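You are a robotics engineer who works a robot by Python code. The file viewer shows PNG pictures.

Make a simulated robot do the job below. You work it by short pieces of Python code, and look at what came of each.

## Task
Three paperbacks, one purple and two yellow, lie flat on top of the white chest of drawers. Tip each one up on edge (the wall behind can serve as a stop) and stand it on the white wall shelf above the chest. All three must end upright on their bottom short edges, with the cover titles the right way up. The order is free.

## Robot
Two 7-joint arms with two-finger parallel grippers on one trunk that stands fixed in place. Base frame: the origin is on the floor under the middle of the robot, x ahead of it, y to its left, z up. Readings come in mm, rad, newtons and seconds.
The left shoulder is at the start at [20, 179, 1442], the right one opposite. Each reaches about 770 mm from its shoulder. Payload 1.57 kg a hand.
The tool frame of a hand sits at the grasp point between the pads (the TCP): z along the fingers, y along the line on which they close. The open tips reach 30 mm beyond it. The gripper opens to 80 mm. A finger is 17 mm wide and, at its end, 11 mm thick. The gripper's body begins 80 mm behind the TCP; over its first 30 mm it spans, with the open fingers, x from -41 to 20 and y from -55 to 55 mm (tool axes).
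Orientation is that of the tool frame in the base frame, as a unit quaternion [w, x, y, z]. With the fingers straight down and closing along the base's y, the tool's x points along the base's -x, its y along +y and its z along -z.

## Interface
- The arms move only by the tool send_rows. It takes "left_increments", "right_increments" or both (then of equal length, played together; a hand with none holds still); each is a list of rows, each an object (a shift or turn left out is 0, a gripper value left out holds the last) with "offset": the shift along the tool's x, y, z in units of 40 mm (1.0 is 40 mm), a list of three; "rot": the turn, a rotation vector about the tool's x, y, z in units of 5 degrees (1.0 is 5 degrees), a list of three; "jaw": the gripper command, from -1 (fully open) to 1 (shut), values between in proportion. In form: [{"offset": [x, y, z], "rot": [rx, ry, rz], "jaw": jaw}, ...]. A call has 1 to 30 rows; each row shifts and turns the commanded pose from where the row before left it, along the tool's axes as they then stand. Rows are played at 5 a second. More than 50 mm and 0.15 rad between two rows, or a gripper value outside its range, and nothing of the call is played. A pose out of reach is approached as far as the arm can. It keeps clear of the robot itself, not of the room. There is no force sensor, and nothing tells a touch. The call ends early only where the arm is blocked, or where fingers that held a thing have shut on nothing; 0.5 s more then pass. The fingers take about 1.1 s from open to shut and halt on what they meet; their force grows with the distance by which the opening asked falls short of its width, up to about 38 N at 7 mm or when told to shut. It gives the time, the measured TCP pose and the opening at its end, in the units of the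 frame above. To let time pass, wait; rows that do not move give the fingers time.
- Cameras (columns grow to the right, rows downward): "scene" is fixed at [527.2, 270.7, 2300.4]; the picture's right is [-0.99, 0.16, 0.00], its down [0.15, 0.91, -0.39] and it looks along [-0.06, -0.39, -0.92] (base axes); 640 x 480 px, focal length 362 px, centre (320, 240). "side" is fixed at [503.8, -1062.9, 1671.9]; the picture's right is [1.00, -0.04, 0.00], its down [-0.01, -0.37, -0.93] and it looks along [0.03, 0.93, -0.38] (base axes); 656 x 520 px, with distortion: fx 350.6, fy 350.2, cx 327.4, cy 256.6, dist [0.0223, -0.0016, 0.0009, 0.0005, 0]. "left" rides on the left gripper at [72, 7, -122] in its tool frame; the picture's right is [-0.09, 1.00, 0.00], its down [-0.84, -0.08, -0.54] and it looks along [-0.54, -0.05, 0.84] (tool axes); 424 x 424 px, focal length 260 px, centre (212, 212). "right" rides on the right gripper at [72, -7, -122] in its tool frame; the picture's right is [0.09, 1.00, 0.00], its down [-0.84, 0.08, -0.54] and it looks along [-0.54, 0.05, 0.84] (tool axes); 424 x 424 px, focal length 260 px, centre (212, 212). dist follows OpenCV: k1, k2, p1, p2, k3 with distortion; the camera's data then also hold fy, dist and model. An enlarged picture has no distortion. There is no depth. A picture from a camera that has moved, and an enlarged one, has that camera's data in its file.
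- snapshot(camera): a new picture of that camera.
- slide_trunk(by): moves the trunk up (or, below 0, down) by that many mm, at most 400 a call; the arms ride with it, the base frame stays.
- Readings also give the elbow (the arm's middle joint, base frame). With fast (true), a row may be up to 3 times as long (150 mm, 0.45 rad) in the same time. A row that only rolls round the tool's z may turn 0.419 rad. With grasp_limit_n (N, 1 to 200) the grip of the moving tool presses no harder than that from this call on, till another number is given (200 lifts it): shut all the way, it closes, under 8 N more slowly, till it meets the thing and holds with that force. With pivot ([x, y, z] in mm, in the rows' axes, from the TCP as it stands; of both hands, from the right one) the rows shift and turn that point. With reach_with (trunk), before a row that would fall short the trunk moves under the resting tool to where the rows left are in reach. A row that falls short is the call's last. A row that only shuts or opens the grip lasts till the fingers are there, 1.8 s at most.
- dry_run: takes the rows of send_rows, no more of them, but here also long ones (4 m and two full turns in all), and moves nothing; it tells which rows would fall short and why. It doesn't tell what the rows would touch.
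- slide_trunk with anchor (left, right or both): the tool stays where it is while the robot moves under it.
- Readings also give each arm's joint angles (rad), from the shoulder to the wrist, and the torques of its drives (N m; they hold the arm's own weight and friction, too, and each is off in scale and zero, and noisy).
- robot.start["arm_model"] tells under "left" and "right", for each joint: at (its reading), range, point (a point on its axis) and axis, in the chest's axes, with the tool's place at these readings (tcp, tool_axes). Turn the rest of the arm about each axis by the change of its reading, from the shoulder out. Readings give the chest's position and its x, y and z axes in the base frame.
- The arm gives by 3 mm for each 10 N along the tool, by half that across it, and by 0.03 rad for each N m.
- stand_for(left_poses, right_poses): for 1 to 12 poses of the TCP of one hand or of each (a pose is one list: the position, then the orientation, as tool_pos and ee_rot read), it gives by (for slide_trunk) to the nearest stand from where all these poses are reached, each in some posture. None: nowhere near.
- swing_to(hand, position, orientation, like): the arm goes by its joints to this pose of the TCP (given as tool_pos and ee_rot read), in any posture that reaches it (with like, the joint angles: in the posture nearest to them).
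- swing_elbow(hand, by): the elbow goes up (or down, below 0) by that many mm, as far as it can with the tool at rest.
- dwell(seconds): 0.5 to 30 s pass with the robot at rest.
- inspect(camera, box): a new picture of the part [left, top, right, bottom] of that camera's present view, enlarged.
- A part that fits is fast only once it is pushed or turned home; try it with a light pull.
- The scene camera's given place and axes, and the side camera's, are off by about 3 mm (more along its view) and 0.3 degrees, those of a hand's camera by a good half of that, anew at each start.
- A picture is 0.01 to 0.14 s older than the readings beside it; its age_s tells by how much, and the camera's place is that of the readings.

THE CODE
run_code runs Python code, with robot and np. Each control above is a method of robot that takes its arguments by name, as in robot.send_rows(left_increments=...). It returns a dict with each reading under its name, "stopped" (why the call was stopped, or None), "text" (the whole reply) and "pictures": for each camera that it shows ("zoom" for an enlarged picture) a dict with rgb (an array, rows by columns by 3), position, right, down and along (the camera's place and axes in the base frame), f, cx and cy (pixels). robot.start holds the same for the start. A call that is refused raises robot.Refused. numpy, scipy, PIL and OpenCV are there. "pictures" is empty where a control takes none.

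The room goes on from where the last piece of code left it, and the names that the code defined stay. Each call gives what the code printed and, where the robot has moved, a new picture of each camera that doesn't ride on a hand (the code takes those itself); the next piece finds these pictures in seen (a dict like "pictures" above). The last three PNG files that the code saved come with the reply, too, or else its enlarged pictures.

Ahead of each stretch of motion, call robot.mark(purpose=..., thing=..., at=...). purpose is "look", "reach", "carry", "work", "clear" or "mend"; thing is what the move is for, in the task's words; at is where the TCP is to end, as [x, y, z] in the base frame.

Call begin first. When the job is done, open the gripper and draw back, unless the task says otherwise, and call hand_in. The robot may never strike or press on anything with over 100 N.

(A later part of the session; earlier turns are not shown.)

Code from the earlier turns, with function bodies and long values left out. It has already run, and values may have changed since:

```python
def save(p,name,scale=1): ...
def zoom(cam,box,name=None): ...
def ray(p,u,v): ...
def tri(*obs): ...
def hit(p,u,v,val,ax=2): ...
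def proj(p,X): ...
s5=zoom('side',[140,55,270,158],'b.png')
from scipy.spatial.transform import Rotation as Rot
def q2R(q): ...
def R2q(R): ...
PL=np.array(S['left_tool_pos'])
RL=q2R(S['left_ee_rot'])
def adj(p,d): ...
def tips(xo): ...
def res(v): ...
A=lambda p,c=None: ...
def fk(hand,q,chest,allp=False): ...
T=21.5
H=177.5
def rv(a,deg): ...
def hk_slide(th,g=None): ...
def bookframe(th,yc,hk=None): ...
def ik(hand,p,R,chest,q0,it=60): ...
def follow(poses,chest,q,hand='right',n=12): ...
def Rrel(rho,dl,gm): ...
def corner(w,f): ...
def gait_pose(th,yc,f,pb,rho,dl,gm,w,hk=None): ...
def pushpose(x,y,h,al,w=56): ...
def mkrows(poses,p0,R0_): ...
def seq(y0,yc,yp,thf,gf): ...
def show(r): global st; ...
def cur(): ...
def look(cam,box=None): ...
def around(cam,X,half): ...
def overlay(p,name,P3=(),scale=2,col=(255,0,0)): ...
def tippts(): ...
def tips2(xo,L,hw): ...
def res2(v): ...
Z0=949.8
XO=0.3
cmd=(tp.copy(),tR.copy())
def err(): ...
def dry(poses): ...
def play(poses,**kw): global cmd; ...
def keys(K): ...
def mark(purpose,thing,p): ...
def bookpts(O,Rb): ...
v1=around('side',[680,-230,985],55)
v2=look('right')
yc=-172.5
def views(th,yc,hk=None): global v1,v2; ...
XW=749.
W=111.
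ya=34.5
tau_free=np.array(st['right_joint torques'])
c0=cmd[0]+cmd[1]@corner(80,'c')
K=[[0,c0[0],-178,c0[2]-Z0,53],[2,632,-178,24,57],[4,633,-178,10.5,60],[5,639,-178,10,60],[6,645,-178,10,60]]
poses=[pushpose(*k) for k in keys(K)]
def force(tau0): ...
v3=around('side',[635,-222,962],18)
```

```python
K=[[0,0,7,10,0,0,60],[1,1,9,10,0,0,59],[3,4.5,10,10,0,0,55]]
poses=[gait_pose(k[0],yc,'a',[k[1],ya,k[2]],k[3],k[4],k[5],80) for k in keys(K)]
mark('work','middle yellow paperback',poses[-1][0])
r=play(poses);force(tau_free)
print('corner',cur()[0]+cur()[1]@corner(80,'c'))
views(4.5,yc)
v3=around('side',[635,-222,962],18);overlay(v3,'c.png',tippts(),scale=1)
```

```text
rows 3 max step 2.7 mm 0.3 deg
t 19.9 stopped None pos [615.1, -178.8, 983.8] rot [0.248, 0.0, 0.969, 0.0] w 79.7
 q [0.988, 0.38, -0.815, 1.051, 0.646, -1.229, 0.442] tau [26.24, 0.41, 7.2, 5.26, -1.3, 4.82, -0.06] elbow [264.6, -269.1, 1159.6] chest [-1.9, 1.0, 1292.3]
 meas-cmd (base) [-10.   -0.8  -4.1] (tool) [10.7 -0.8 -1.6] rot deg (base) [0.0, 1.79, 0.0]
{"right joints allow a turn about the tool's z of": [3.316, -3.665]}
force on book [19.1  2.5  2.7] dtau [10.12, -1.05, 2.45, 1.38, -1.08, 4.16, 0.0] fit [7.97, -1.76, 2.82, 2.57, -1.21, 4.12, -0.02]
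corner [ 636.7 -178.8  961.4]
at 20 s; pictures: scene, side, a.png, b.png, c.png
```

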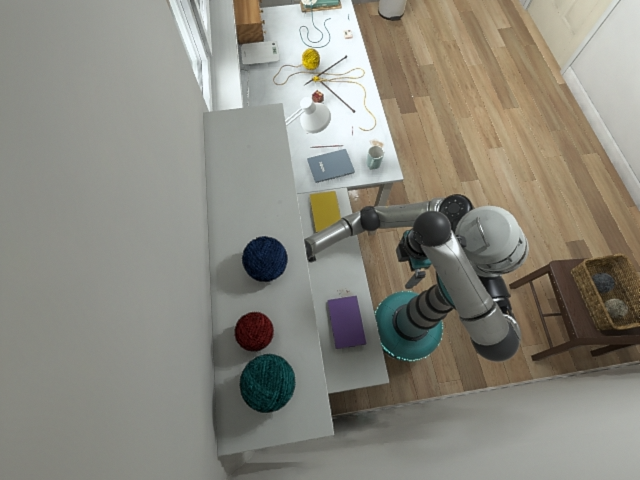

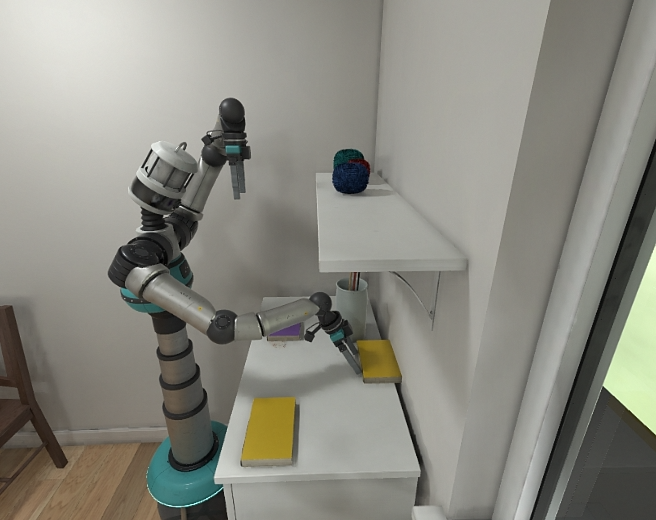

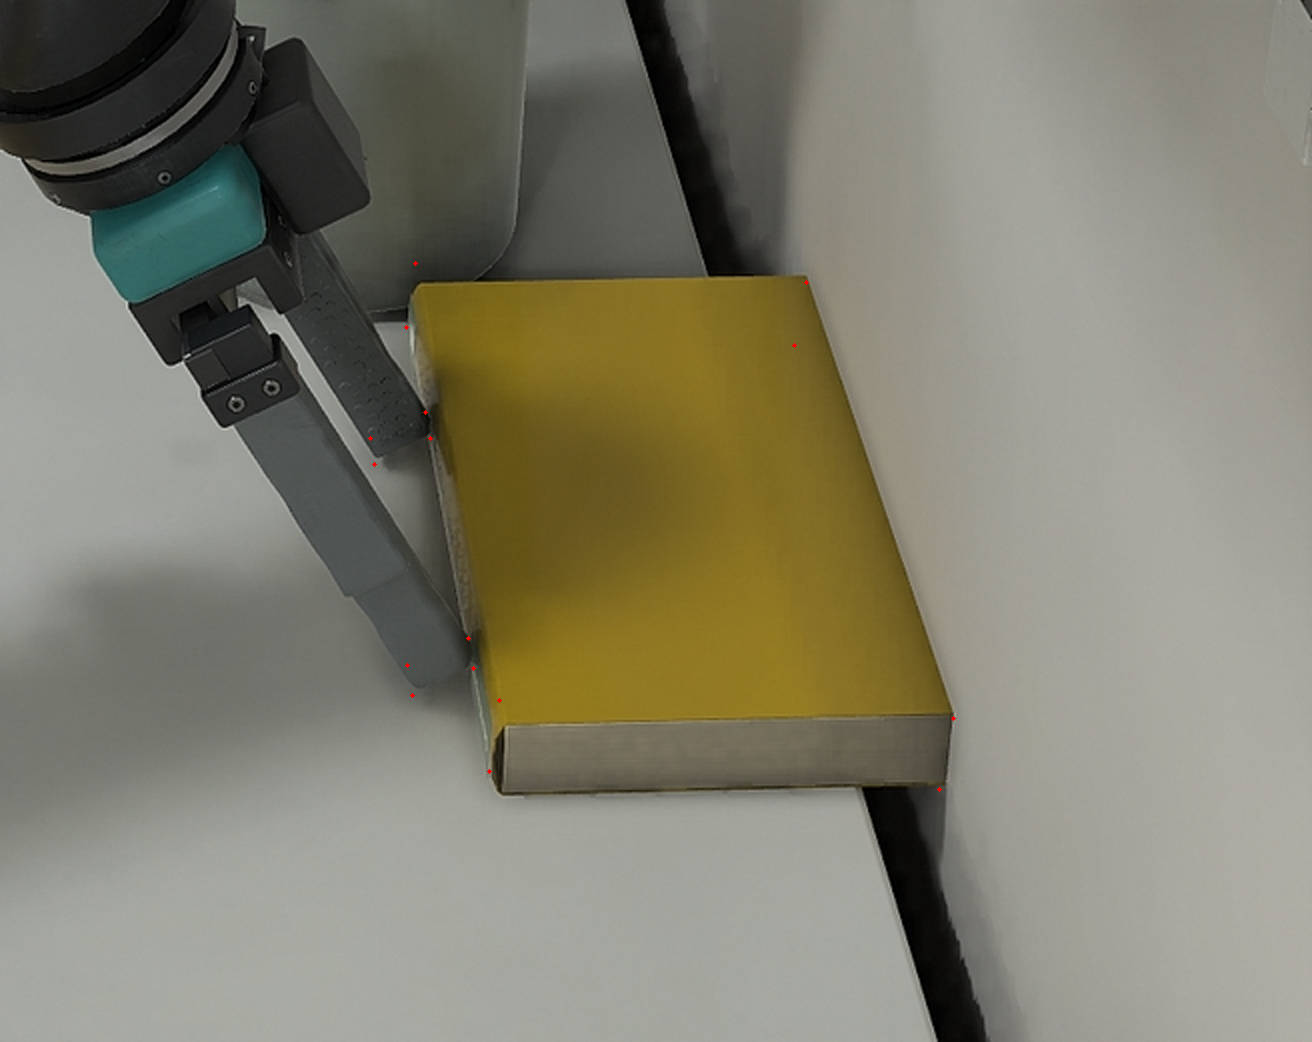

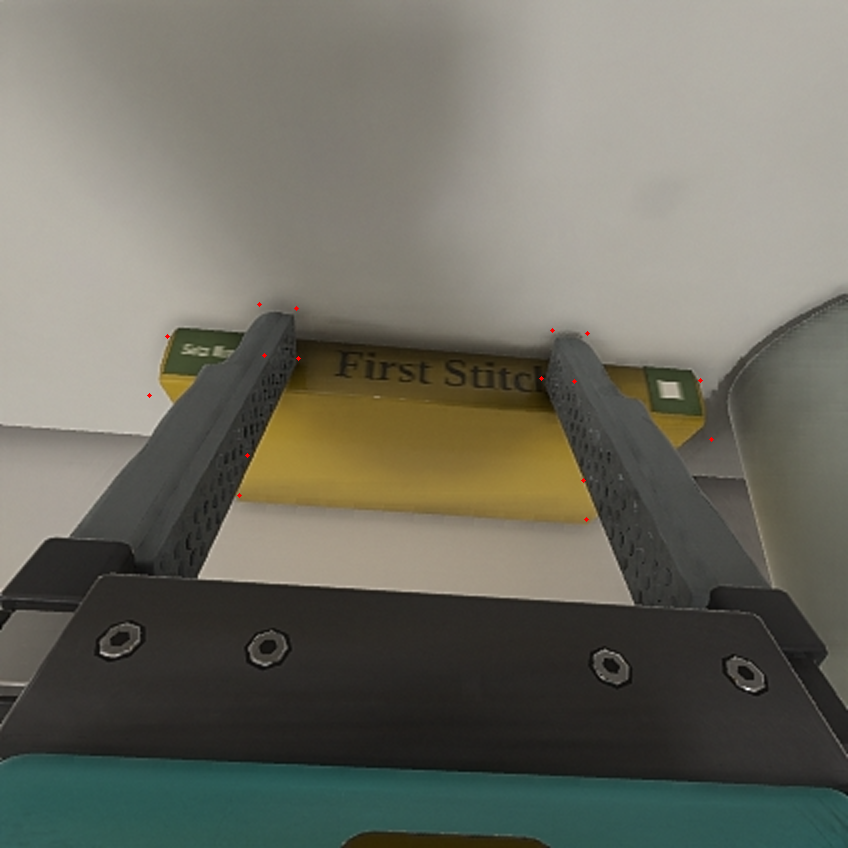

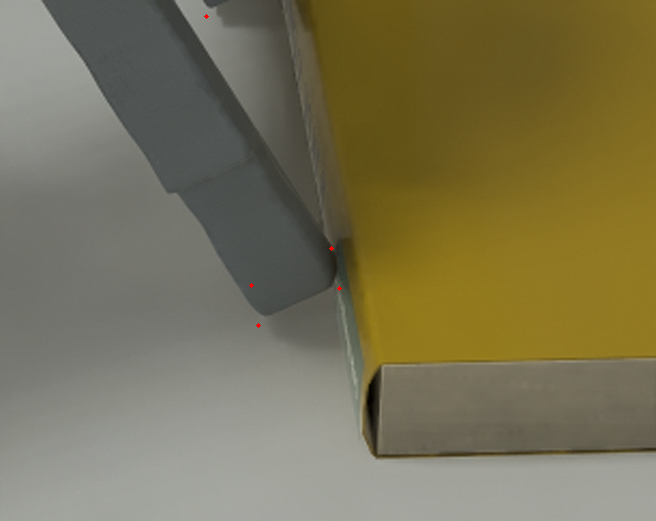

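```python
vA=v3
taus=[st['right_joint torques']]
for i in range(2):
    r=robot.dwell(seconds=0.5);show(r);err();force(tau_free);taus.append(r['right_joint torques'])
t,Rt,P,Ax=fk('right',st['right_joint angles'],np.array(st['chest position']),True)
print((np.cross(Ax,t+Rt@[-8,0,30]-P)/1000).round(3).tolist())
v3=around('side',[635,-222,962],18);overlay(v3,'c.png',tippts(),scale=1)
v4=look('right',[110,135,180,205]);save(v4,'a.png',2)
v5=look('right',[250,145,320,215]);save(v5,'b.png',2)
```

```text
t 20.4 stopped None pos [615.1, -178.7, 983.9] rot [0.248, 0.0, 0.969, 0.0] w 79.7
 q [0.988, 0.38, -0.815, 1.051, 0.646, -1.229, 0.442] tau [26.03, 0.27, 7.03, 5.03, -1.36, 4.89, -0.04] elbow [264.6, -269.1, 1159.6] chest [-1.9, 1.1, 1292.3]
 meas-cmd (base) [-10.   -0.7  -4. ] (tool) [10.7 -0.7 -1.6] rot deg (base) [0.0, 1.79, 0.0]
force on book [20.2  2.5  1.6] dtau [9.91, -1.19, 2.28, 1.15, -1.14, 4.23, 0.02] fit [7.67, -1.72, 2.71, 2.34, -1.25, 4.2, -0.02]
t 20.9 stopped None pos [615.1, -178.7, 983.9] rot [0.248, 0.0, 0.969, 0.0] w 79.7
 q [0.988, 0.38, -0.815, 1.051, 0.646, -1.229, 0.442] tau [25.84, 0.36, 7.03, 5.08, -1.36, 4.9, -0.04] elbow [264.6, -269.1, 1159.6] chest [-1.9, 1.1, 1292.3]
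 meas-cmd (base) [-10.   -0.7  -4. ] (tool) [10.7 -0.7 -1.6] rot deg (base) [0.0, 1.79, 0.0]
force on book [20.3  2.5  1.4] dtau [9.72, -1.1, 2.28, 1.2, -1.14, 4.24, 0.02] fit [7.62, -1.72, 2.69, 2.31, -1.26, 4.21, -0.02]
[[0.331, 0.0, 0.62], [0.001, -0.7, -0.001], [0.123, -0.06, 0.231], [0.057, 0.318, 0.257], [-0.083, 0.202, -0.049], [0.187, 0.102, 0.11], [0.0, -0.008, 0.0]]
at 21 s; pictures: scene, side, c.png, a.png, b.png
```

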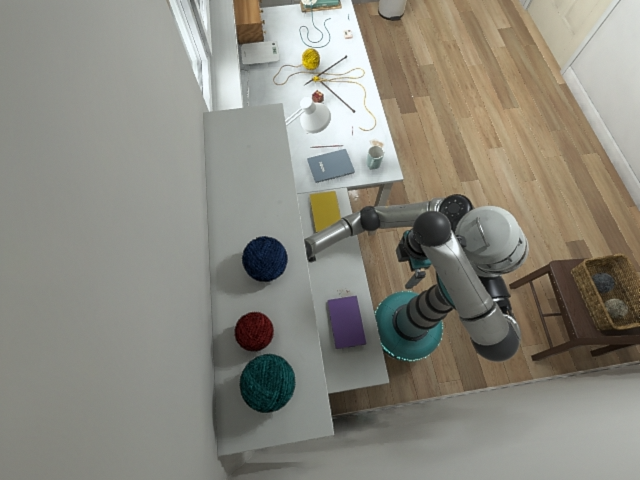

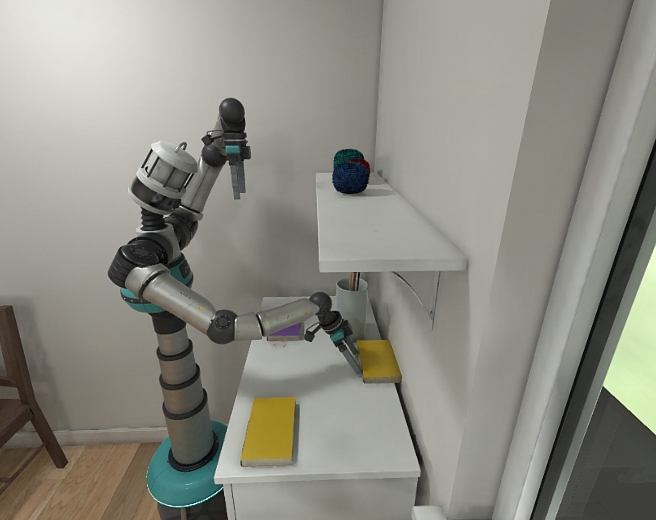

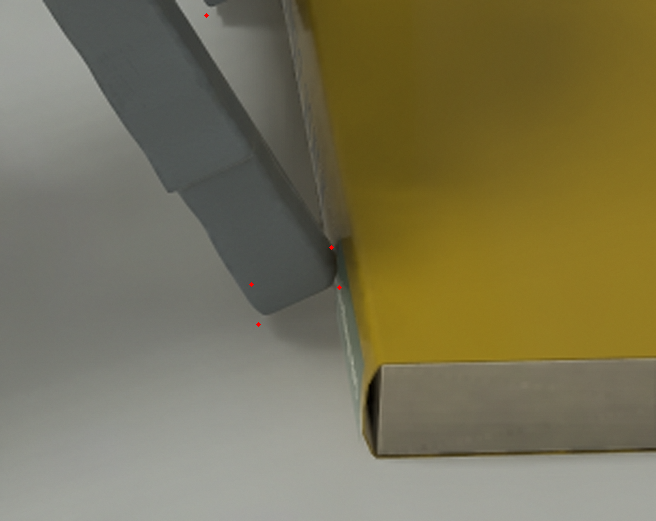

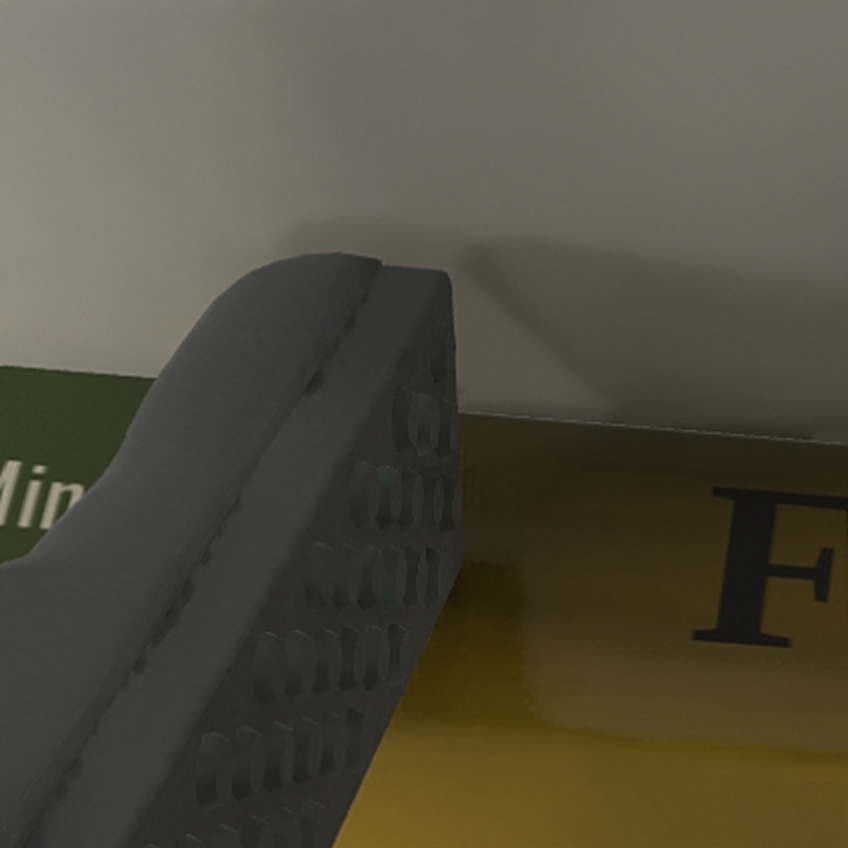

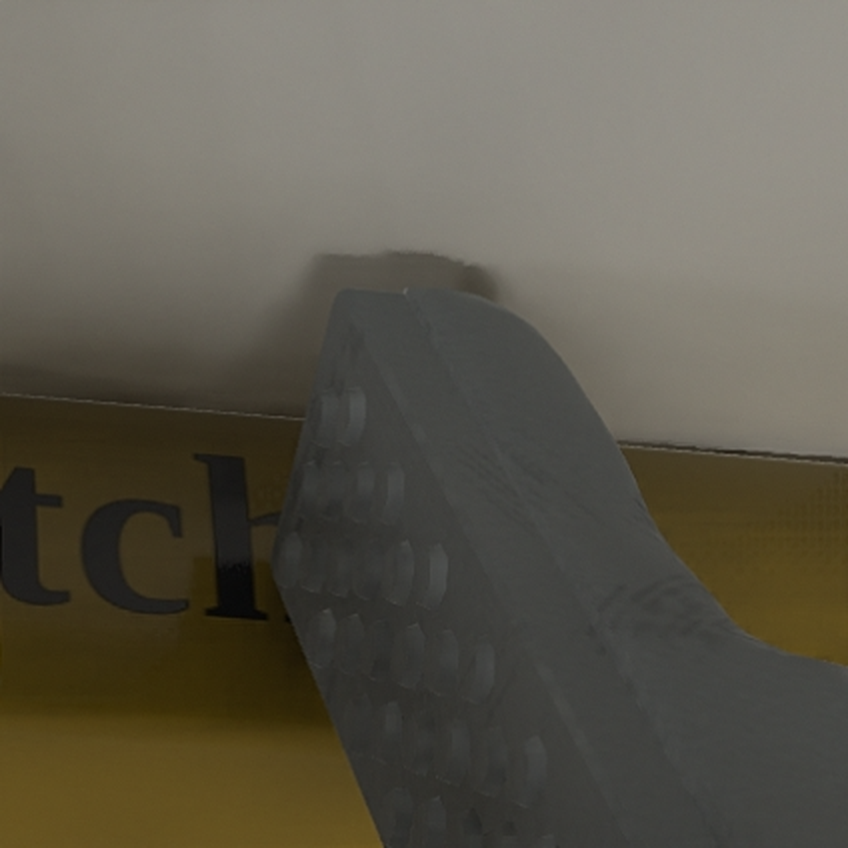

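```python
tau2=np.mean(taus,0)
poses=[(cmd[0]+[0,-d,0],cmd[1]) for d in(3,8,13,16)]
mark('mend','middle yellow paperback',poses[-1][0])
r=play(poses);force(tau_free);force(tau2)
print('corner',cur()[0]+cur()[1]@corner(80,'c'))
views(0,yc)
```

```text
rows 4 max step 5.0 mm 0.0 deg
t 22.1 stopped None pos [615.8, -193.6, 986.2] rot [0.251, 0.0, 0.968, 0.001] w 79.7
 q [0.991, 0.422, -0.836, 1.059, 0.684, -1.208, 0.431] tau [24.18, 1.23, 6.83, 4.12, -1.17, 4.27, -0.12] elbow [262.3, -280.4, 1159.8] chest [-3.1, 0.6, 1292.9]
 meas-cmd (base) [-9.3  0.4 -1.7] (tool) [ 8.9  0.4 -3.3] rot deg (base) [0.11, 1.43, 0.03]
{"right joints allow a turn about the tool's z of": [3.491, -3.665]}
force on book [17.9  1.7  0.3] dtau [8.06, -0.23, 2.08, 0.24, -0.95, 3.61, -0.06] fit [6.09, -1.38, 2.27, 1.59, -1.12, 3.55, -0.01]
force on book [-2.1 -0.6 -1.6] dtau [-1.86, 0.88, -0.26, -1.0, 0.17, -0.6, -0.07] fit [-1.66, 0.43, -0.61, -0.7, 0.12, -0.62, 0.0]
corner [ 637.5 -193.5  964. ]
at 22 s; pictures: scene, side, a.png, b.png
```

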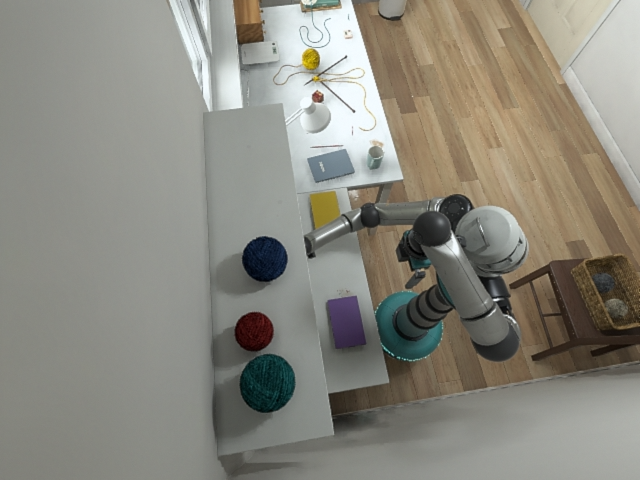

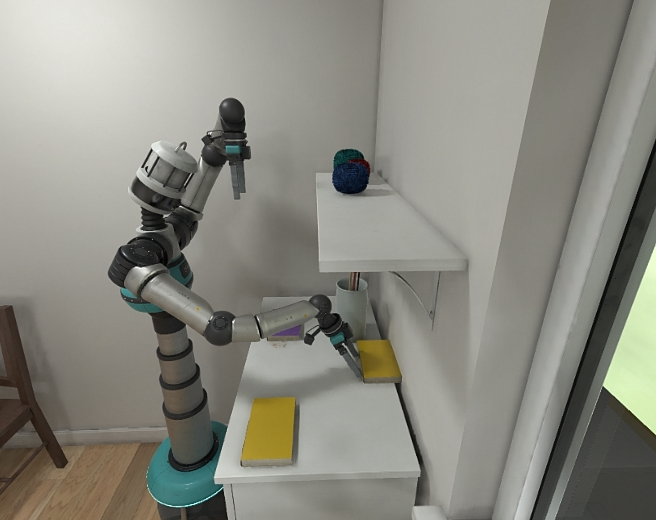

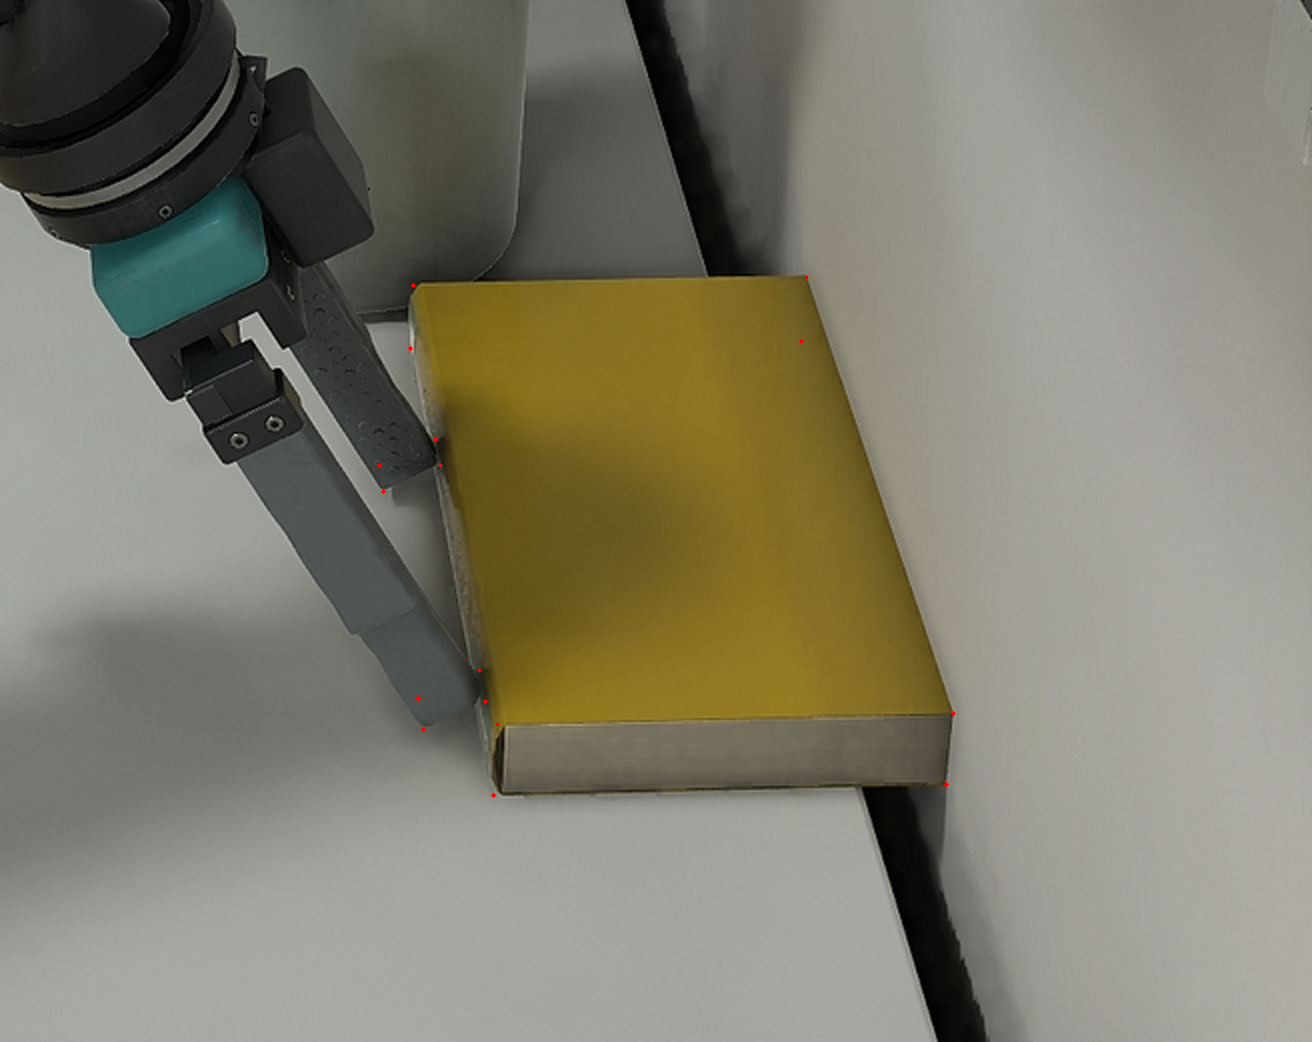

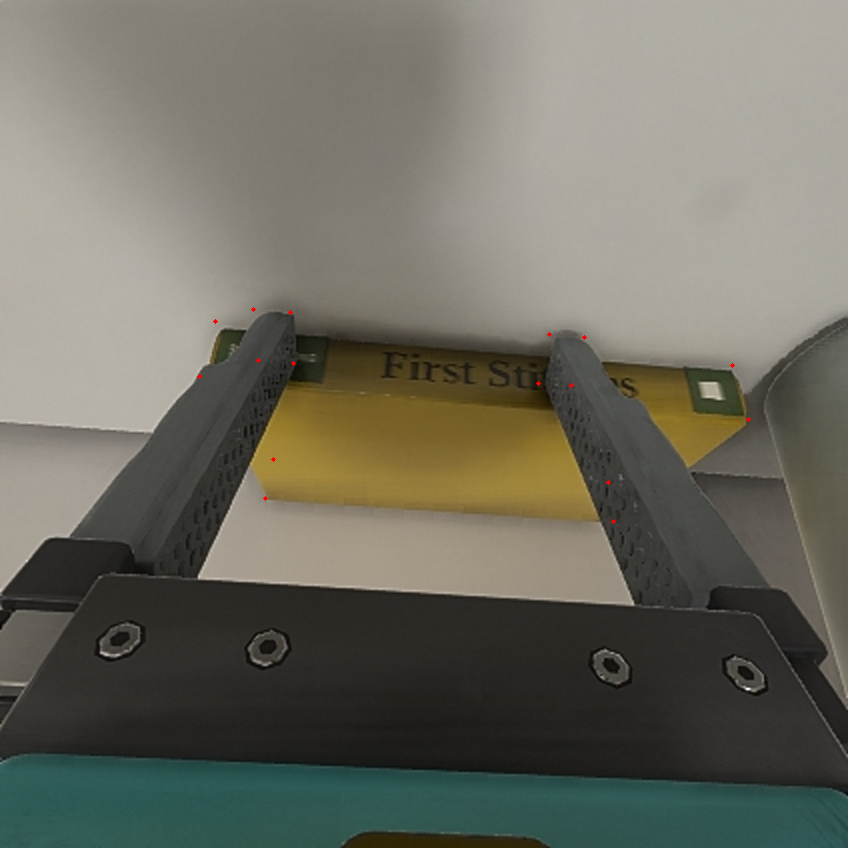

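```python
for uv in [(283,130),(310,107),(340,145),(318,168),(385,95),(385,122)]: print(RL.T@(hit(A(s5),*uv,PL[1],1)-PL))
def boxpts(x,y,z,n=(2,2,2)): return np.array([[a,b,c] for a in np.linspace(*x,n[0]) for b in np.linspace(*y,n[1]) for c in np.linspace(*z,n[2])])
def parts(w):
    f=np.vstack([boxpts((XO-8.5,XO+8.5),(w/2,w/2+11),(-3,30),(4,3,8)),boxpts((XO-9,XO+9),(w/2,w/2+16),(-80,-3),(3,2,12))])
    an=np.linspace(0,2*np.pi,16,endpoint=False)
    body=np.vstack([boxpts((-41,20),(-55,55),(-115,-80),(3,5,2))]+[np.c_[42*np.cos(an),42*np.sin(an),0*an+z] for z in(-130,-160,-210)])
    cam=np.array([[x,y,z] for x,z in[(62,-128),(82,-112),(103,-140),(80,-158)] for y in(-30,-7,16)])
    return {'a':f,'b':f*[1,-1,1],'body':body,'cam':cam}
def dbox(Pw,O,Rb):
    q=(Pw-O)@Rb-[W/2,0,T/2];d=np.abs(q)-[W/2,H/2,T/2]
    return (np.linalg.norm(np.maximum(d,0),axis=1)+np.minimum(d.max(1),0)).min()
def dpot(Pw):
    d=np.hypot(np.maximum(np.hypot(Pw[:,0]-622,Pw[:,1]+20)-51,0),np.maximum(Pw[:,2]-1148,0))
    a=np.array([622,-65,1147.]);b=np.array([625,-100,1235.]);s=np.clip((Pw-a)@(b-a)/((b-a)@(b-a)),0,1)
    return min(d.min(),(np.linalg.norm(Pw-a-s[:,None]*(b-a),axis=1)-18).min())
def check(K,yc,f='a',zs=1223):
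    for k in K:
        th,u,y,n,rho,dl,gm,w=k
        p,R=gait_pose(th,yc,f,[min(u,0) if f=='a' else u,y,n],rho,dl,gm,w);O,Rb=bookframe(th,yc)
        pc,_=gait_pose(th,yc,f,[u,y,n],rho,dl,gm,w)
        Pw={k_:v@R.T+p for k_,v in parts(w).items()};al=np.vstack(list(Pw.values()))
        wr=pc-210*R[:,2]
        print('th%3.0f rho%3.0f dl%3.0f gm%3.0f w%3.0f|'%(th,rho,dl,gm,w),'table',' '.join('%s%4.0f'%(k_,v[:,2].min()-Z0) for k_,v in Pw.items()),'|book a%4.1f b%5.1f'%(dbox(Pw['a'],O,Rb),dbox(Pw['b'],O,Rb)),'wall%4.0f pot%4.0f'%(XW-al[:,0].max(),dpot(al)),'u_t',(R.T@Rb[:,0]).round(2).tolist(),'b',Rb.T@(p+R@corner(w,'b')-O),'reach%4.0f'%np.linalg.norm(wr-[20,-179,zs]))
ya=-33
KT=[[0,0,8,ya,14,0,35,45,80],[2,5,8,ya,14,4,35,42,80],[5,18,8,ya,14,19,35,32,80],[8,31,8,ya,14,34,35,22,76],[11,42,8,ya,14,55,37,13,58],[14,50,8,ya,14,80,40,6,42]]
check(np.vstack([KT[0][1:],keys(KT)]),yc)
```

```text
[  92.5   -0.  -136.3]
[  76.7   -0.  -147.4]
[  63.    -0.  -129.2]
[  76.2   -0.  -117.9]
[  36.2   -0.  -153.4]
[  37.7   -0.  -140.5]
th  0 rho  0 dl 35 gm 45 w 80| table a   2 b   2 body  72 cam  51 |book a 0.0 b  9.8 wall  59 pot 126 u_t [-0.58, -0.57, 0.58] b [ 45.9 -98.5  14. ] reach 538
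th  2 rho  2 dl 35 gm 44 w 80| table a   5 b   1 body  71 cam  50 |book a-0.0 b  9.8 wall  59 pot 126 u_t [-0.57, -0.57, 0.59] b [ 45.9 -98.5  12.3] reach 543
th  5 rho  4 dl 35 gm 42 w 80| table a  10 b   0 body  67 cam  48 |book a 0.0 b  9.6 wall  60 pot 126 u_t [-0.55, -0.57, 0.61] b [ 45.9 -98.4   9.4] reach 549
th  9 rho  8 dl 35 gm 39 w 80| table a  16 b  -2 body  61 cam  41 |book a 0.0 b  9.1 wall  61 pot 126 u_t [-0.52, -0.57, 0.63] b [ 45.9 -97.9   4.9] reach 556
th 13 rho 14 dl 35 gm 36 w 80| table a  23 b  -6 body  51 cam  32 |book a 0.0 b  8.1 wall  63 pot 126 u_t [-0.48, -0.57, 0.67] b [ 45.9 -96.7  -1.3] reach 562
th 18 rho 19 dl 35 gm 32 w 80| table a  31 b  -8 body  41 cam  25 |book a 0.0 b  9.6 wall  66 pot 126 u_t [-0.43, -0.57, 0.69] b [ 45.9 -95.   -7.3] reach 564
th 22 rho 24 dl 35 gm 29 w 79| table a  38 b  -9 body  35 cam  20 |book a-0.0 b 12.8 wall  69 pot 125 u_t [-0.39, -0.57, 0.72] b [ 45.6 -92.5 -12.3] reach 562
th 27 rho 29 dl 35 gm 25 w 78| table a  46 b  -8 body  31 cam  18 |book a 0.0 b 16.4 wall  73 pot 123 u_t [-0.35, -0.57, 0.74] b [ 44.7 -89.1 -16.6] reach 557
th 31 rho 34 dl 35 gm 22 w 76| table a  53 b  -7 body  27 cam  18 |book a-0.0 b 20.8 wall  77 pot 122 u_t [-0.31, -0.57, 0.76] b [ 43.6 -84.6 -20.8] reach 548
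th 35 rho 40 dl 35 gm 19 w 72| table a  60 b  -3 body  24 cam  19 |book a 0.0 b 23.8 wall  81 pot 121 u_t [-0.26, -0.58, 0.77] b [ 41.4 -77.5 -23.8] reach 536
th 39 rho 47 dl 36 gm 16 w 65| table a  67 b   4 body  22 cam  23 |book a 0.0 b 24.5 wall  85 pot 120 u_t [-0.22, -0.59, 0.78] b [ 38.1 -68.3 -24.5] reach 520
th 42 rho 55 dl 37 gm 13 w 58| table a  73 b  11 body  22 cam  29 |book a 0.0 b 23.9 wall  87 pot 120 u_t [-0.18, -0.6, 0.78] b [ 34.9 -59.6 -23.9] reach 503
th 45 rho 63 dl 38 gm 10 w 52| table a  78 b  19 body  24 cam  37 |book a 0.0 b 22.8 wall  83 pot 120 u_t [-0.14, -0.61, 0.78] b [ 32.2 -51.9 -22.8] reach 486
th 48 rho 71 dl 39 gm  8 w 47| table a  83 b  27 body  28 cam  47 |book a-0.0 b 20.7 wall  79 pot 121 u_t [-0.11, -0.63, 0.77] b [ 29.6 -44.8 -20.7] reach 471
th 50 rho 80 dl 40 gm  6 w 42| table a  88 b  36 body  33 cam  58 |book a 0.0 b 17.7 wall  75 pot 118 u_t [-0.08, -0.64, 0.76] b [ 27.  -38.6 -17.7] reach 459
at 22 s; pictures: none, as the robot has not moved
```

```python
KT=[[0,0,8,ya,14,0,35,45,80],[1,3,8,ya,14,0,35,42,80],[3,10,8,ya,14,4,35,35.5,80],[6,22,8,ya,14,14,35,25,80],[9,34,7,ya,14,28,35,16,76],[12,44,6,ya,14,52,37,10,58],[15,52,6,ya,14,80,40,6,42]]
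check(np.vstack([KT[0][1:],keys(KT)]),yc,zs=1213)
def gp(K,yc,f='a',jaw=True): return [gait_pose(k[0],yc,f,k[1:4],k[4],k[5],k[6],k[7])+((k[7],) if jaw else ()) for k in K]
KA=[[0,0,10,18.5,16,0,0,59.5,80],[1,0,0,10,17,0,0,58,80],[3,0,-5,-18,18,0,6,54,80],[5,0,-4,-29,17.5,0,21,49,80],[7,0,-1,ya,15.5,0,33.5,45.5,80],[8,0,4,ya,14.5,0,35,45,80],[9,0,8,ya,14,0,35,45,80]]
print();check(keys(KA),yc,zs=1213)
poses=gp(keys(KA),yc)+gp(keys(KT)[:3],yc)
mark('mend','middle yellow paperback',poses[-1][0])
r=robot.slide_trunk(by=-80,anchor='right');show(r);err()
dry(poses+gp(keys(KT)[3:],yc))
```

```text
th  0 rho  0 dl 35 gm 45 w 80| table a   2 b   2 body  72 cam  51 |book a 0.0 b  9.8 wall  59 pot 126 u_t [-0.58, -0.57, 0.58] b [ 45.9 -98.5  14. ] reach 537
th  3 rho  0 dl 35 gm 42 w 80| table a   7 b   4 body  73 cam  52 |book a-0.0 b  9.8 wall  59 pot 126 u_t [-0.55, -0.57, 0.61] b [ 45.9 -98.5  14. ] reach 539
th  6 rho  1 dl 35 gm 39 w 80| table a  12 b   4 body  71 cam  50 |book a-0.0 b  9.8 wall  59 pot 126 u_t [-0.51, -0.57, 0.64] b [ 45.9 -98.5  12.4] reach 543
th 10 rho  4 dl 35 gm 36 w 80| table a  18 b   3 body  66 cam  45 |book a 0.0 b  9.6 wall  60 pot 126 u_t [-0.48, -0.57, 0.67] b [ 45.9 -98.4   9.4] reach 548
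th 14 rho  7 dl 35 gm 32 w 80| table a  24 b   3 body  62 cam  41 |book a 0.0 b  9.3 wall  61 pot 126 u_t [-0.43, -0.57, 0.69] b [ 45.9 -98.1   6.2] reach 552
th 18 rho 10 dl 35 gm 28 w 80| table a  30 b   2 body  56 cam  36 |book a-0.0 b  8.7 wall  62 pot 126 u_t [-0.39, -0.57, 0.72] b [ 45.9 -97.5   2.4] reach 554
th 22 rho 14 dl 35 gm 25 w 80| table a  37 b   1 body  50 cam  31 |book a 0.0 b  8.1 wall  64 pot 126 u_t [-0.35, -0.57, 0.74] b [ 45.9 -96.6  -1.9] reach 554
th 26 rho 18 dl 35 gm 22 w 79| table a  44 b   0 body  46 cam  28 |book a-0.0 b  8.7 wall  66 pot 125 u_t [-0.3, -0.57, 0.76] b [ 45.6 -94.9  -6.2] reach 552
th 30 rho 23 dl 35 gm 19 w 78| table a  51 b   1 body  41 cam  26 |book a-0.0 b 11.1 wall  70 pot 123 u_t [-0.26, -0.57, 0.78] b [ 44.7 -92.  -10.6] reach 547
th 34 rho 28 dl 35 gm 16 w 76| table a  57 b   1 body  37 cam  26 |book a-0.0 b 15.2 wall  74 pot 122 u_t [-0.23, -0.57, 0.79] b [ 43.6 -88.  -15.2] reach 538
th 38 rho 35 dl 35 gm 14 w 72| table a  63 b   4 body  33 cam  26 |book a 0.0 b 19.4 wall  78 pot 121 u_t [-0.19, -0.58, 0.79] b [ 41.4 -80.9 -19.4] reach 527
th 41 rho 43 dl 36 gm 12 w 65| table a  69 b   8 body  30 cam  29 |book a 0.0 b 21.8 wall  83 pot 120 u_t [-0.16, -0.59, 0.79] b [ 38.1 -71.1 -21.8] reach 512
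th 44 rho 52 dl 37 gm 10 w 58| table a  75 b  15 body  29 cam  35 |book a 0.0 b 22.5 wall  85 pot 120 u_t [-0.14, -0.6, 0.79] b [ 34.9 -61.5 -22.5] reach 495
th 47 rho 61 dl 38 gm  8 w 52| table a  80 b  22 body  31 cam  43 |book a-0.0 b 22.2 wall  80 pot 121 u_t [-0.12, -0.61, 0.78] b [ 32.2 -53.2 -22.2] reach 480
th 50 rho 70 dl 39 gm  7 w 47| table a  85 b  30 body  34 cam  54 |book a 0.0 b 20.5 wall  76 pot 122 u_t [-0.1, -0.63, 0.77] b [ 29.6 -45.4 -20.5] reach 465
th 52 rho 80 dl 40 gm  6 w 42| table a  90 b  39 body  40 cam  66 |book a 0.0 b 17.7 wall  72 pot 115 u_t [-0.08, -0.64, 0.76] b [ 27.  -38.6 -17.7] reach 454

th  0 rho  0 dl  0 gm 58 w 80| table a   8 b   8 body  95 cam  90 |book a 0.0 b  0.0 wall 111 pot  76 u_t [-0.85, 0.0, 0.53] b [  0. -70.  17.] reach 487
th  0 rho  0 dl  2 gm 56 w 80| table a   8 b   8 body  93 cam  85 |book a 3.6 b  0.9 wall 112 pot  91 u_t [-0.83, -0.03, 0.56] b [ -0.9 -84.6  17.7] reach 480
th  0 rho  0 dl  6 gm 54 w 80| table a   8 b   8 body  90 cam  80 |book a 5.0 b  8.8 wall 106 pot 106 u_t [-0.8, -0.1, 0.58] b [  3.4 -97.6  18. ] reach 478
th  0 rho  0 dl 13 gm 51 w 80| table a   7 b   7 body  86 cam  73 |book a 4.7 b 14.0 wall  95 pot 116 u_t [-0.76, -0.22, 0.61] b [  13.1 -102.7   17.9] reach 483
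th  0 rho  0 dl 21 gm 49 w 80| table a   6 b   6 body  82 cam  65 |book a 4.0 b 14.9 wall  82 pot 120 u_t [-0.7, -0.36, 0.61] b [  24.7 -103.7   17.5] reach 495
th  0 rho  0 dl 28 gm 47 w 80| table a   5 b   5 body  78 cam  59 |book a 2.9 b 13.4 wall  71 pot 124 u_t [-0.64, -0.48, 0.6] b [  35.1 -102.1   16.6] reach 511
th  0 rho  0 dl 34 gm 46 w 80| table a   4 b   4 body  74 cam  54 |book a 1.0 b 11.0 wall  62 pot 126 u_t [-0.59, -0.55, 0.58] b [ 43.2 -99.7  15.5] reach 524
th  0 rho  0 dl 35 gm 45 w 80| table a   2 b   2 body  72 cam  51 |book a 0.0 b  9.8 wall  59 pot 126 u_t [-0.58, -0.57, 0.58] b [ 45.9 -98.5  14.5] reach 533
th  0 rho  0 dl 35 gm 45 w 80| table a   2 b   2 body  72 cam  51 |book a 0.0 b  9.8 wall  59 pot 126 u_t [-0.58, -0.57, 0.58] b [ 45.9 -98.5  14. ] reach 537
t 23.9 stopped None pos [614.5, -193.7, 985.4] rot [0.249, 0.001, 0.968, 0.001] w 79.7
 q [1.11, 0.456, -0.806, 1.164, 0.738, -1.4, 0.442] tau [23.5, 0.34, 6.98, 3.41, -1.49, 5.02, -0.09] elbow [268.8, -287.9, 1111.7] chest [-2.4, -0.2, 1212.0]
 meas-cmd (base) [-10.6   0.3  -2.5] (tool) [10.4  0.3 -3.2] rot deg (base) [0.14, 1.65, -0.08]
dry: every row is in reach
at 24 s; pictures: scene, side
```

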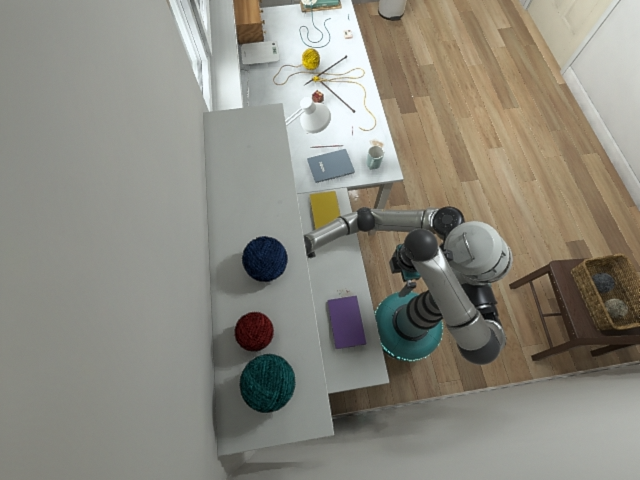

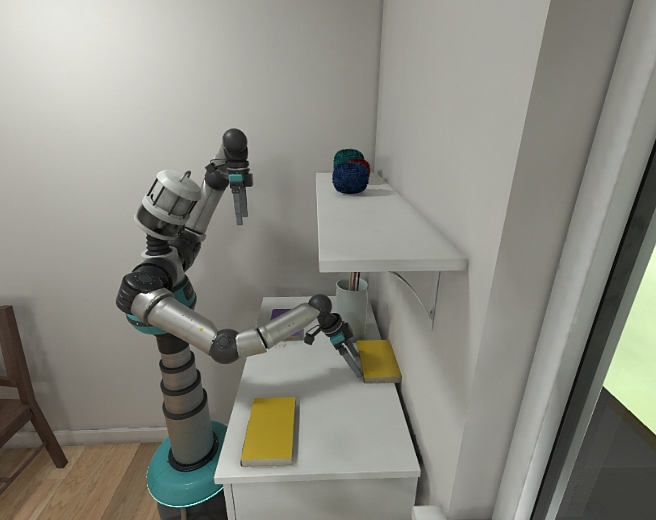

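```python
KT=[[0,0,8,ya,14,0,35,45,80],[1,3,8,ya,14,0,35,42,80],[3,11,8,ya,14,1.5,35,34.5,80]]
poses=gp(keys(KA),yc)+gp(keys(KT),yc)
mark('work','middle yellow paperback',poses[-1][0])
r=play(poses);force(tau_free)
print('corner a',cur()[0]+cur()[1]@corner(80,'a'))
views(11,yc)
```

```text
rows 12 max step 15.6 mm 8.5 deg
t 26.8 stopped None pos [645.2, -257.3, 989.4] rot [0.365, -0.245, 0.881, 0.176] w 79.7
 q [1.117, 0.534, -0.576, 0.695, 1.388, -1.129, -0.749] tau [17.62, 1.48, 2.86, 3.87, 0.22, 0.4, -0.06] elbow [264.0, -314.4, 1121.5] chest [-1.2, -0.4, 1213.0]
 meas-cmd (base) [-1.9 -1.9  0.4] (tool) [ 1.4 -0.5 -2.3] rot deg (base) [0.06, -0.02, 0.07]
{"right joints allow a turn about the tool's z of": [3.665, -2.269]}
force on book [-1.1  1.6  0.4] dtau [1.5, 0.02, -1.89, -0.01, 0.44, -0.26, 0.0] fit [-0.04, -1.02, -0.11, 0.44, 0.32, -0.31, -0.02]
corner a [ 644.5 -207.4  980.5]
at 27 s; pictures: scene, side, a.png, b.png
```

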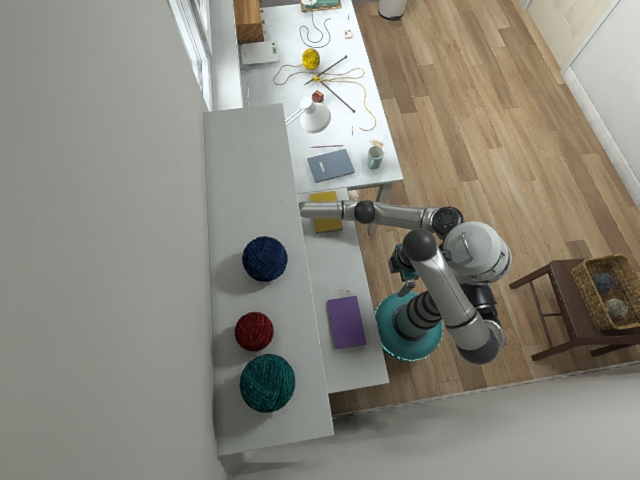

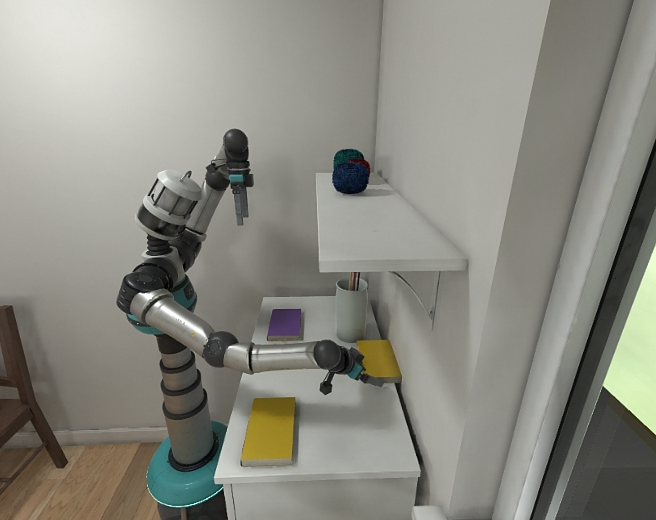

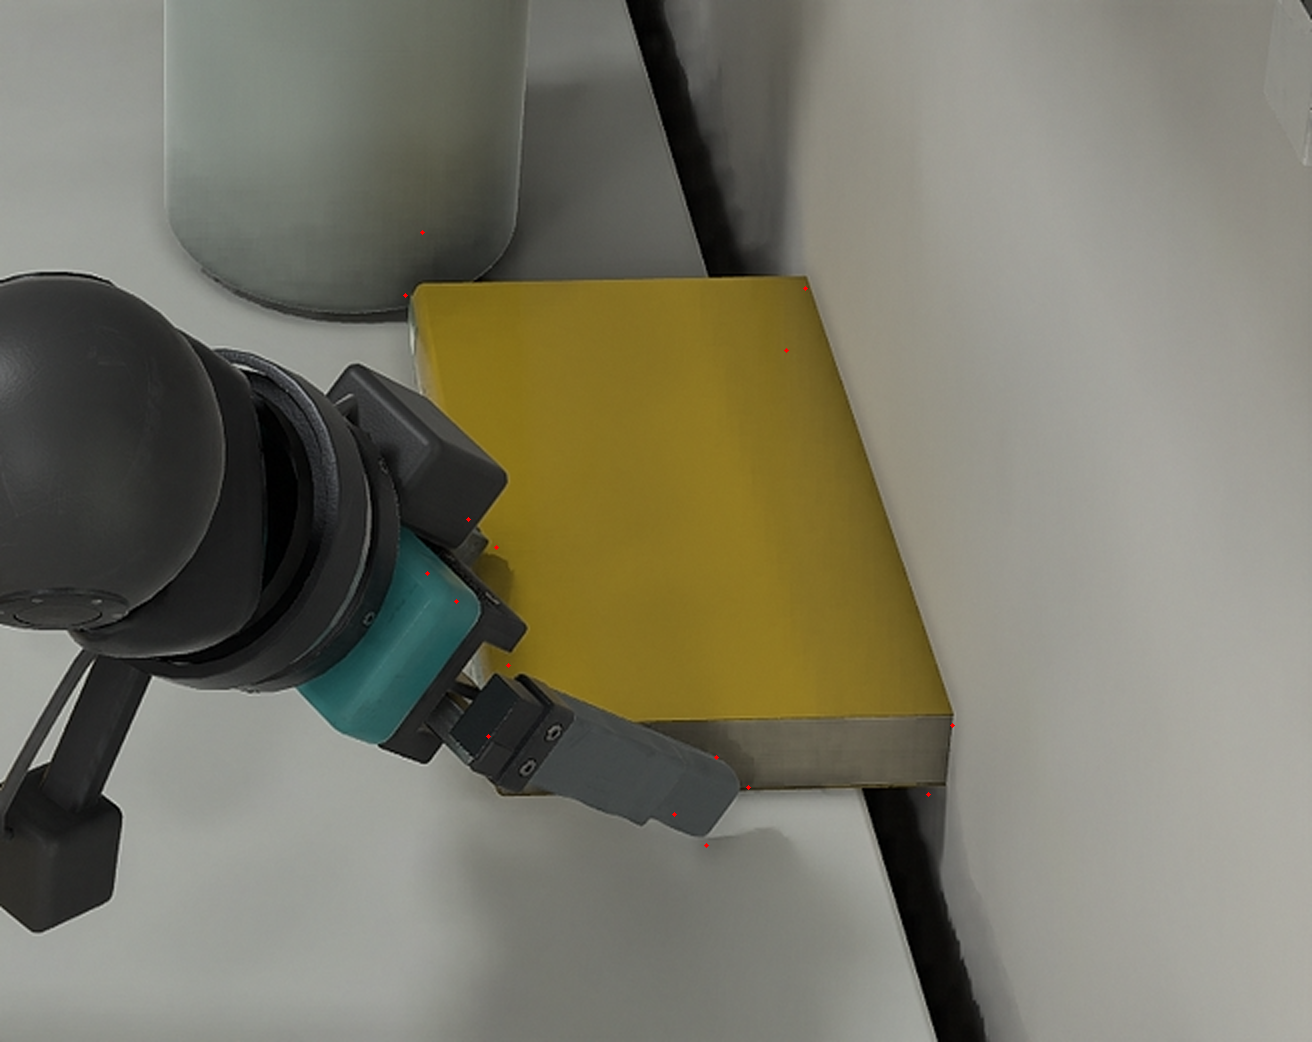

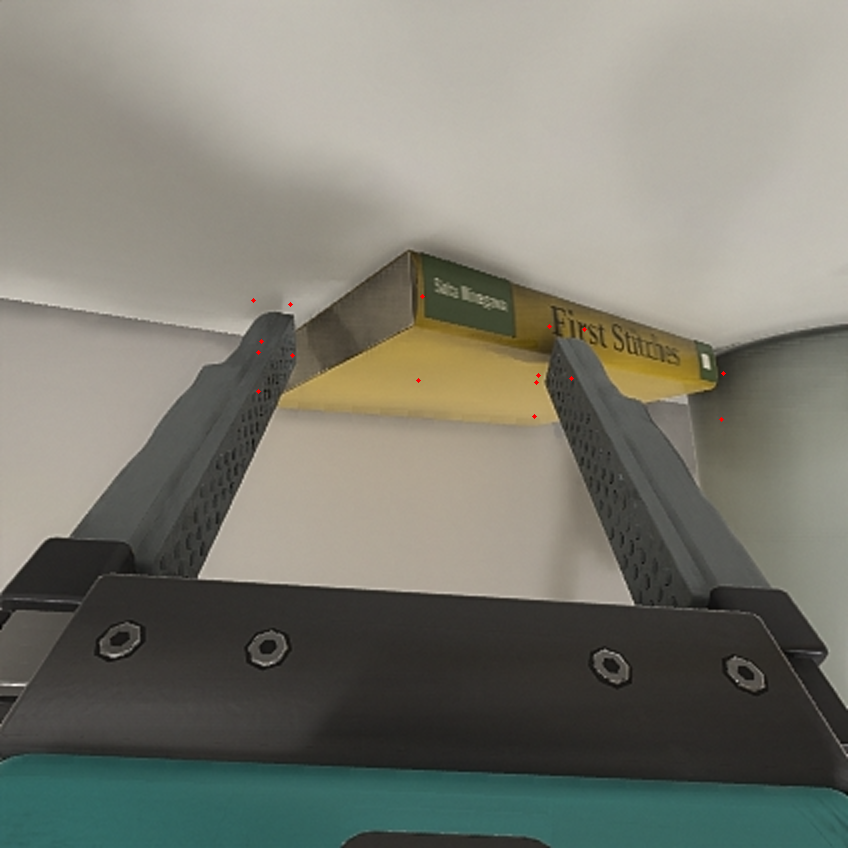

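```python
from scipy.spatial.transform import Slerp
def edge(w,f): return np.array([XO,(w/2 if f=='a' else -w/2 if f=='b' else 0),30.])
def slerp(Ra,Rb_,s): return Rot.from_rotvec(Rot.from_matrix(Rb_@Ra.T).as_rotvec()*s).as_matrix()@Ra
def clear(poses,O,Rb,w=80,zs=None):
    zs=zs or st['chest position'][2]
    for t in poses:
        p,R=t[0],t[1];w=t[2] if len(t)>2 and t[2] is not None else w
        Pw={k_:v@R.T+p for k_,v in parts(w).items()};al=np.vstack(list(Pw.values()))
        print(p,'table',' '.join('%s%4.0f'%(k_,v[:,2].min()-Z0) for k_,v in Pw.items()),'|book',' '.join('%s%5.1f'%(k_,dbox(v,O,Rb)) for k_,v in Pw.items()),'wall%4.0f pot%4.0f'%(XW-al[:,0].max(),dpot(al)),'reach%4.0f'%np.linalg.norm(p-210*R[:,2]-[20,-179,zs]))
e0=cmd[0]+cmd[1]@edge(80,'a');Ra=cmd[1];RC=Rrel(-90,61,0)
K=[[0,*e0,0],[2,630,-206,Z0+26,.15],[8,630,-206,Z0+16,.85],[10,634,-206,Z0+12,1],[11,641,-206,Z0+12,1],[12,646,-206,Z0+12.5,1],[13,647,-206,Z0+15,1],[15,647,-206,Z0+22,1]]
poses=[]
for k in keys(K):
    R=slerp(Ra,RC,k[3]);poses.append((k[:3]-R@edge(80,'a'),R))
clear(poses,*bookframe(0,yc))
if 'every' in dry(poses):
    mark('mend','middle yellow paperback',poses[-1][0])
    r=play(poses);force(tau_free)
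    print('edge a',cur()[0]+cur()[1]@edge(80,'a'))
    views(0,yc)
```

```text
[ 641.9 -252.4  993.8] table a  19 b  13 body  82 cam  62 |book a  6.1 b  7.5 body 89.8 cam135.7 wall  55 pot 124 reach 541
[ 640.4 -249.5  998.2] table a  20 b  21 body  93 cam  74 |book a  9.1 b  7.7 body 93.7 cam137.6 wall  55 pot 123 reach 539
[ 643.1 -246.  1002.3] table a  19 b  28 body  96 cam  85 |book a  8.8 b  8.8 body 95.9 cam137.0 wall  51 pot 122 reach 541
[ 645.8 -241.1 1005.9] table a  17 b  35 body  99 cam  97 |book a  8.0 b 13.1 body 98.6 cam136.9 wall  46 pot 122 reach 542
[ 648.2 -234.9 1008.7] table a  15 b  41 body 101 cam 110 |book a  6.9 b 19.3 body101.8 cam137.5 wall  43 pot 122 reach 542
[ 649.9 -228.  1010.3] table a  13 b  46 body 102 cam 122 |book a  6.0 b 24.3 body105.2 cam137.8 wall  40 pot 121 reach 541
[ 650.8 -221.1 1010.7] table a  11 b  49 body 103 cam 132 |book a  6.4 b 27.6 body106.4 cam138.5 wall  39 pot 112 reach 538
[ 651.  -215.  1010.3] table a  10 b  51 body 103 cam 139 |book a  7.1 b 29.4 body106.7 cam139.5 wall  38 pot  97 reach 535
[ 651.9 -209.  1008.7] table a   8 b  51 body 102 cam 145 |book a  6.5 b 29.7 body105.6 cam139.8 wall  38 pot  84 reach 533
[ 654.4 -205.7 1007.4] table a   7 b  51 body 101 cam 148 |book a  4.0 b 29.3 body103.7 cam139.1 wall  35 pot  76 reach 534
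[ 661.4 -205.7 1007.4] table a   7 b  51 body 101 cam 148 |book a -3.0 b 29.3 body100.8 cam136.6 wall  28 pot  73 reach 541
[ 666.4 -205.7 1007.9] table a   7 b  51 body 101 cam 148 |book a -8.0 b 29.8 body 99.0 cam135.6 wall  23 pot  70 reach 546
[ 667.4 -205.7 1010.4] table a  10 b  54 body 104 cam 151 |book a -6.5 b 32.3 body100.5 cam137.6 wall  22 pot  69 reach 547
[ 667.4 -205.7 1013.6] table a  13 b  57 body 107 cam 154 |book a -4.2 b 35.5 body103.1 cam140.6 wall  22 pot  68 reach 547
[ 667.4 -205.7 1017.4] table a  17 b  61 body 111 cam 158 |book a -2.2 b 39.3 body106.3 cam144.2 wall  22 pot  67 reach 546
dry: every row is in reach
rows 15 max step 7.7 mm 9.4 deg
Traceback (most recent call last):
  File "code32", line 19, in <module>
    r=play(poses);force(tau_free)
  File "code19", line 13, in play
    r=robot.send_rows(right_increments=rows,**kw);cmd=(poses[-1][0].copy(),poses[-1][1].copy());show(r);err()
Refused: row 4 steps farther than a row can; nothing moved
at 27 s; pictures: scene, side
```

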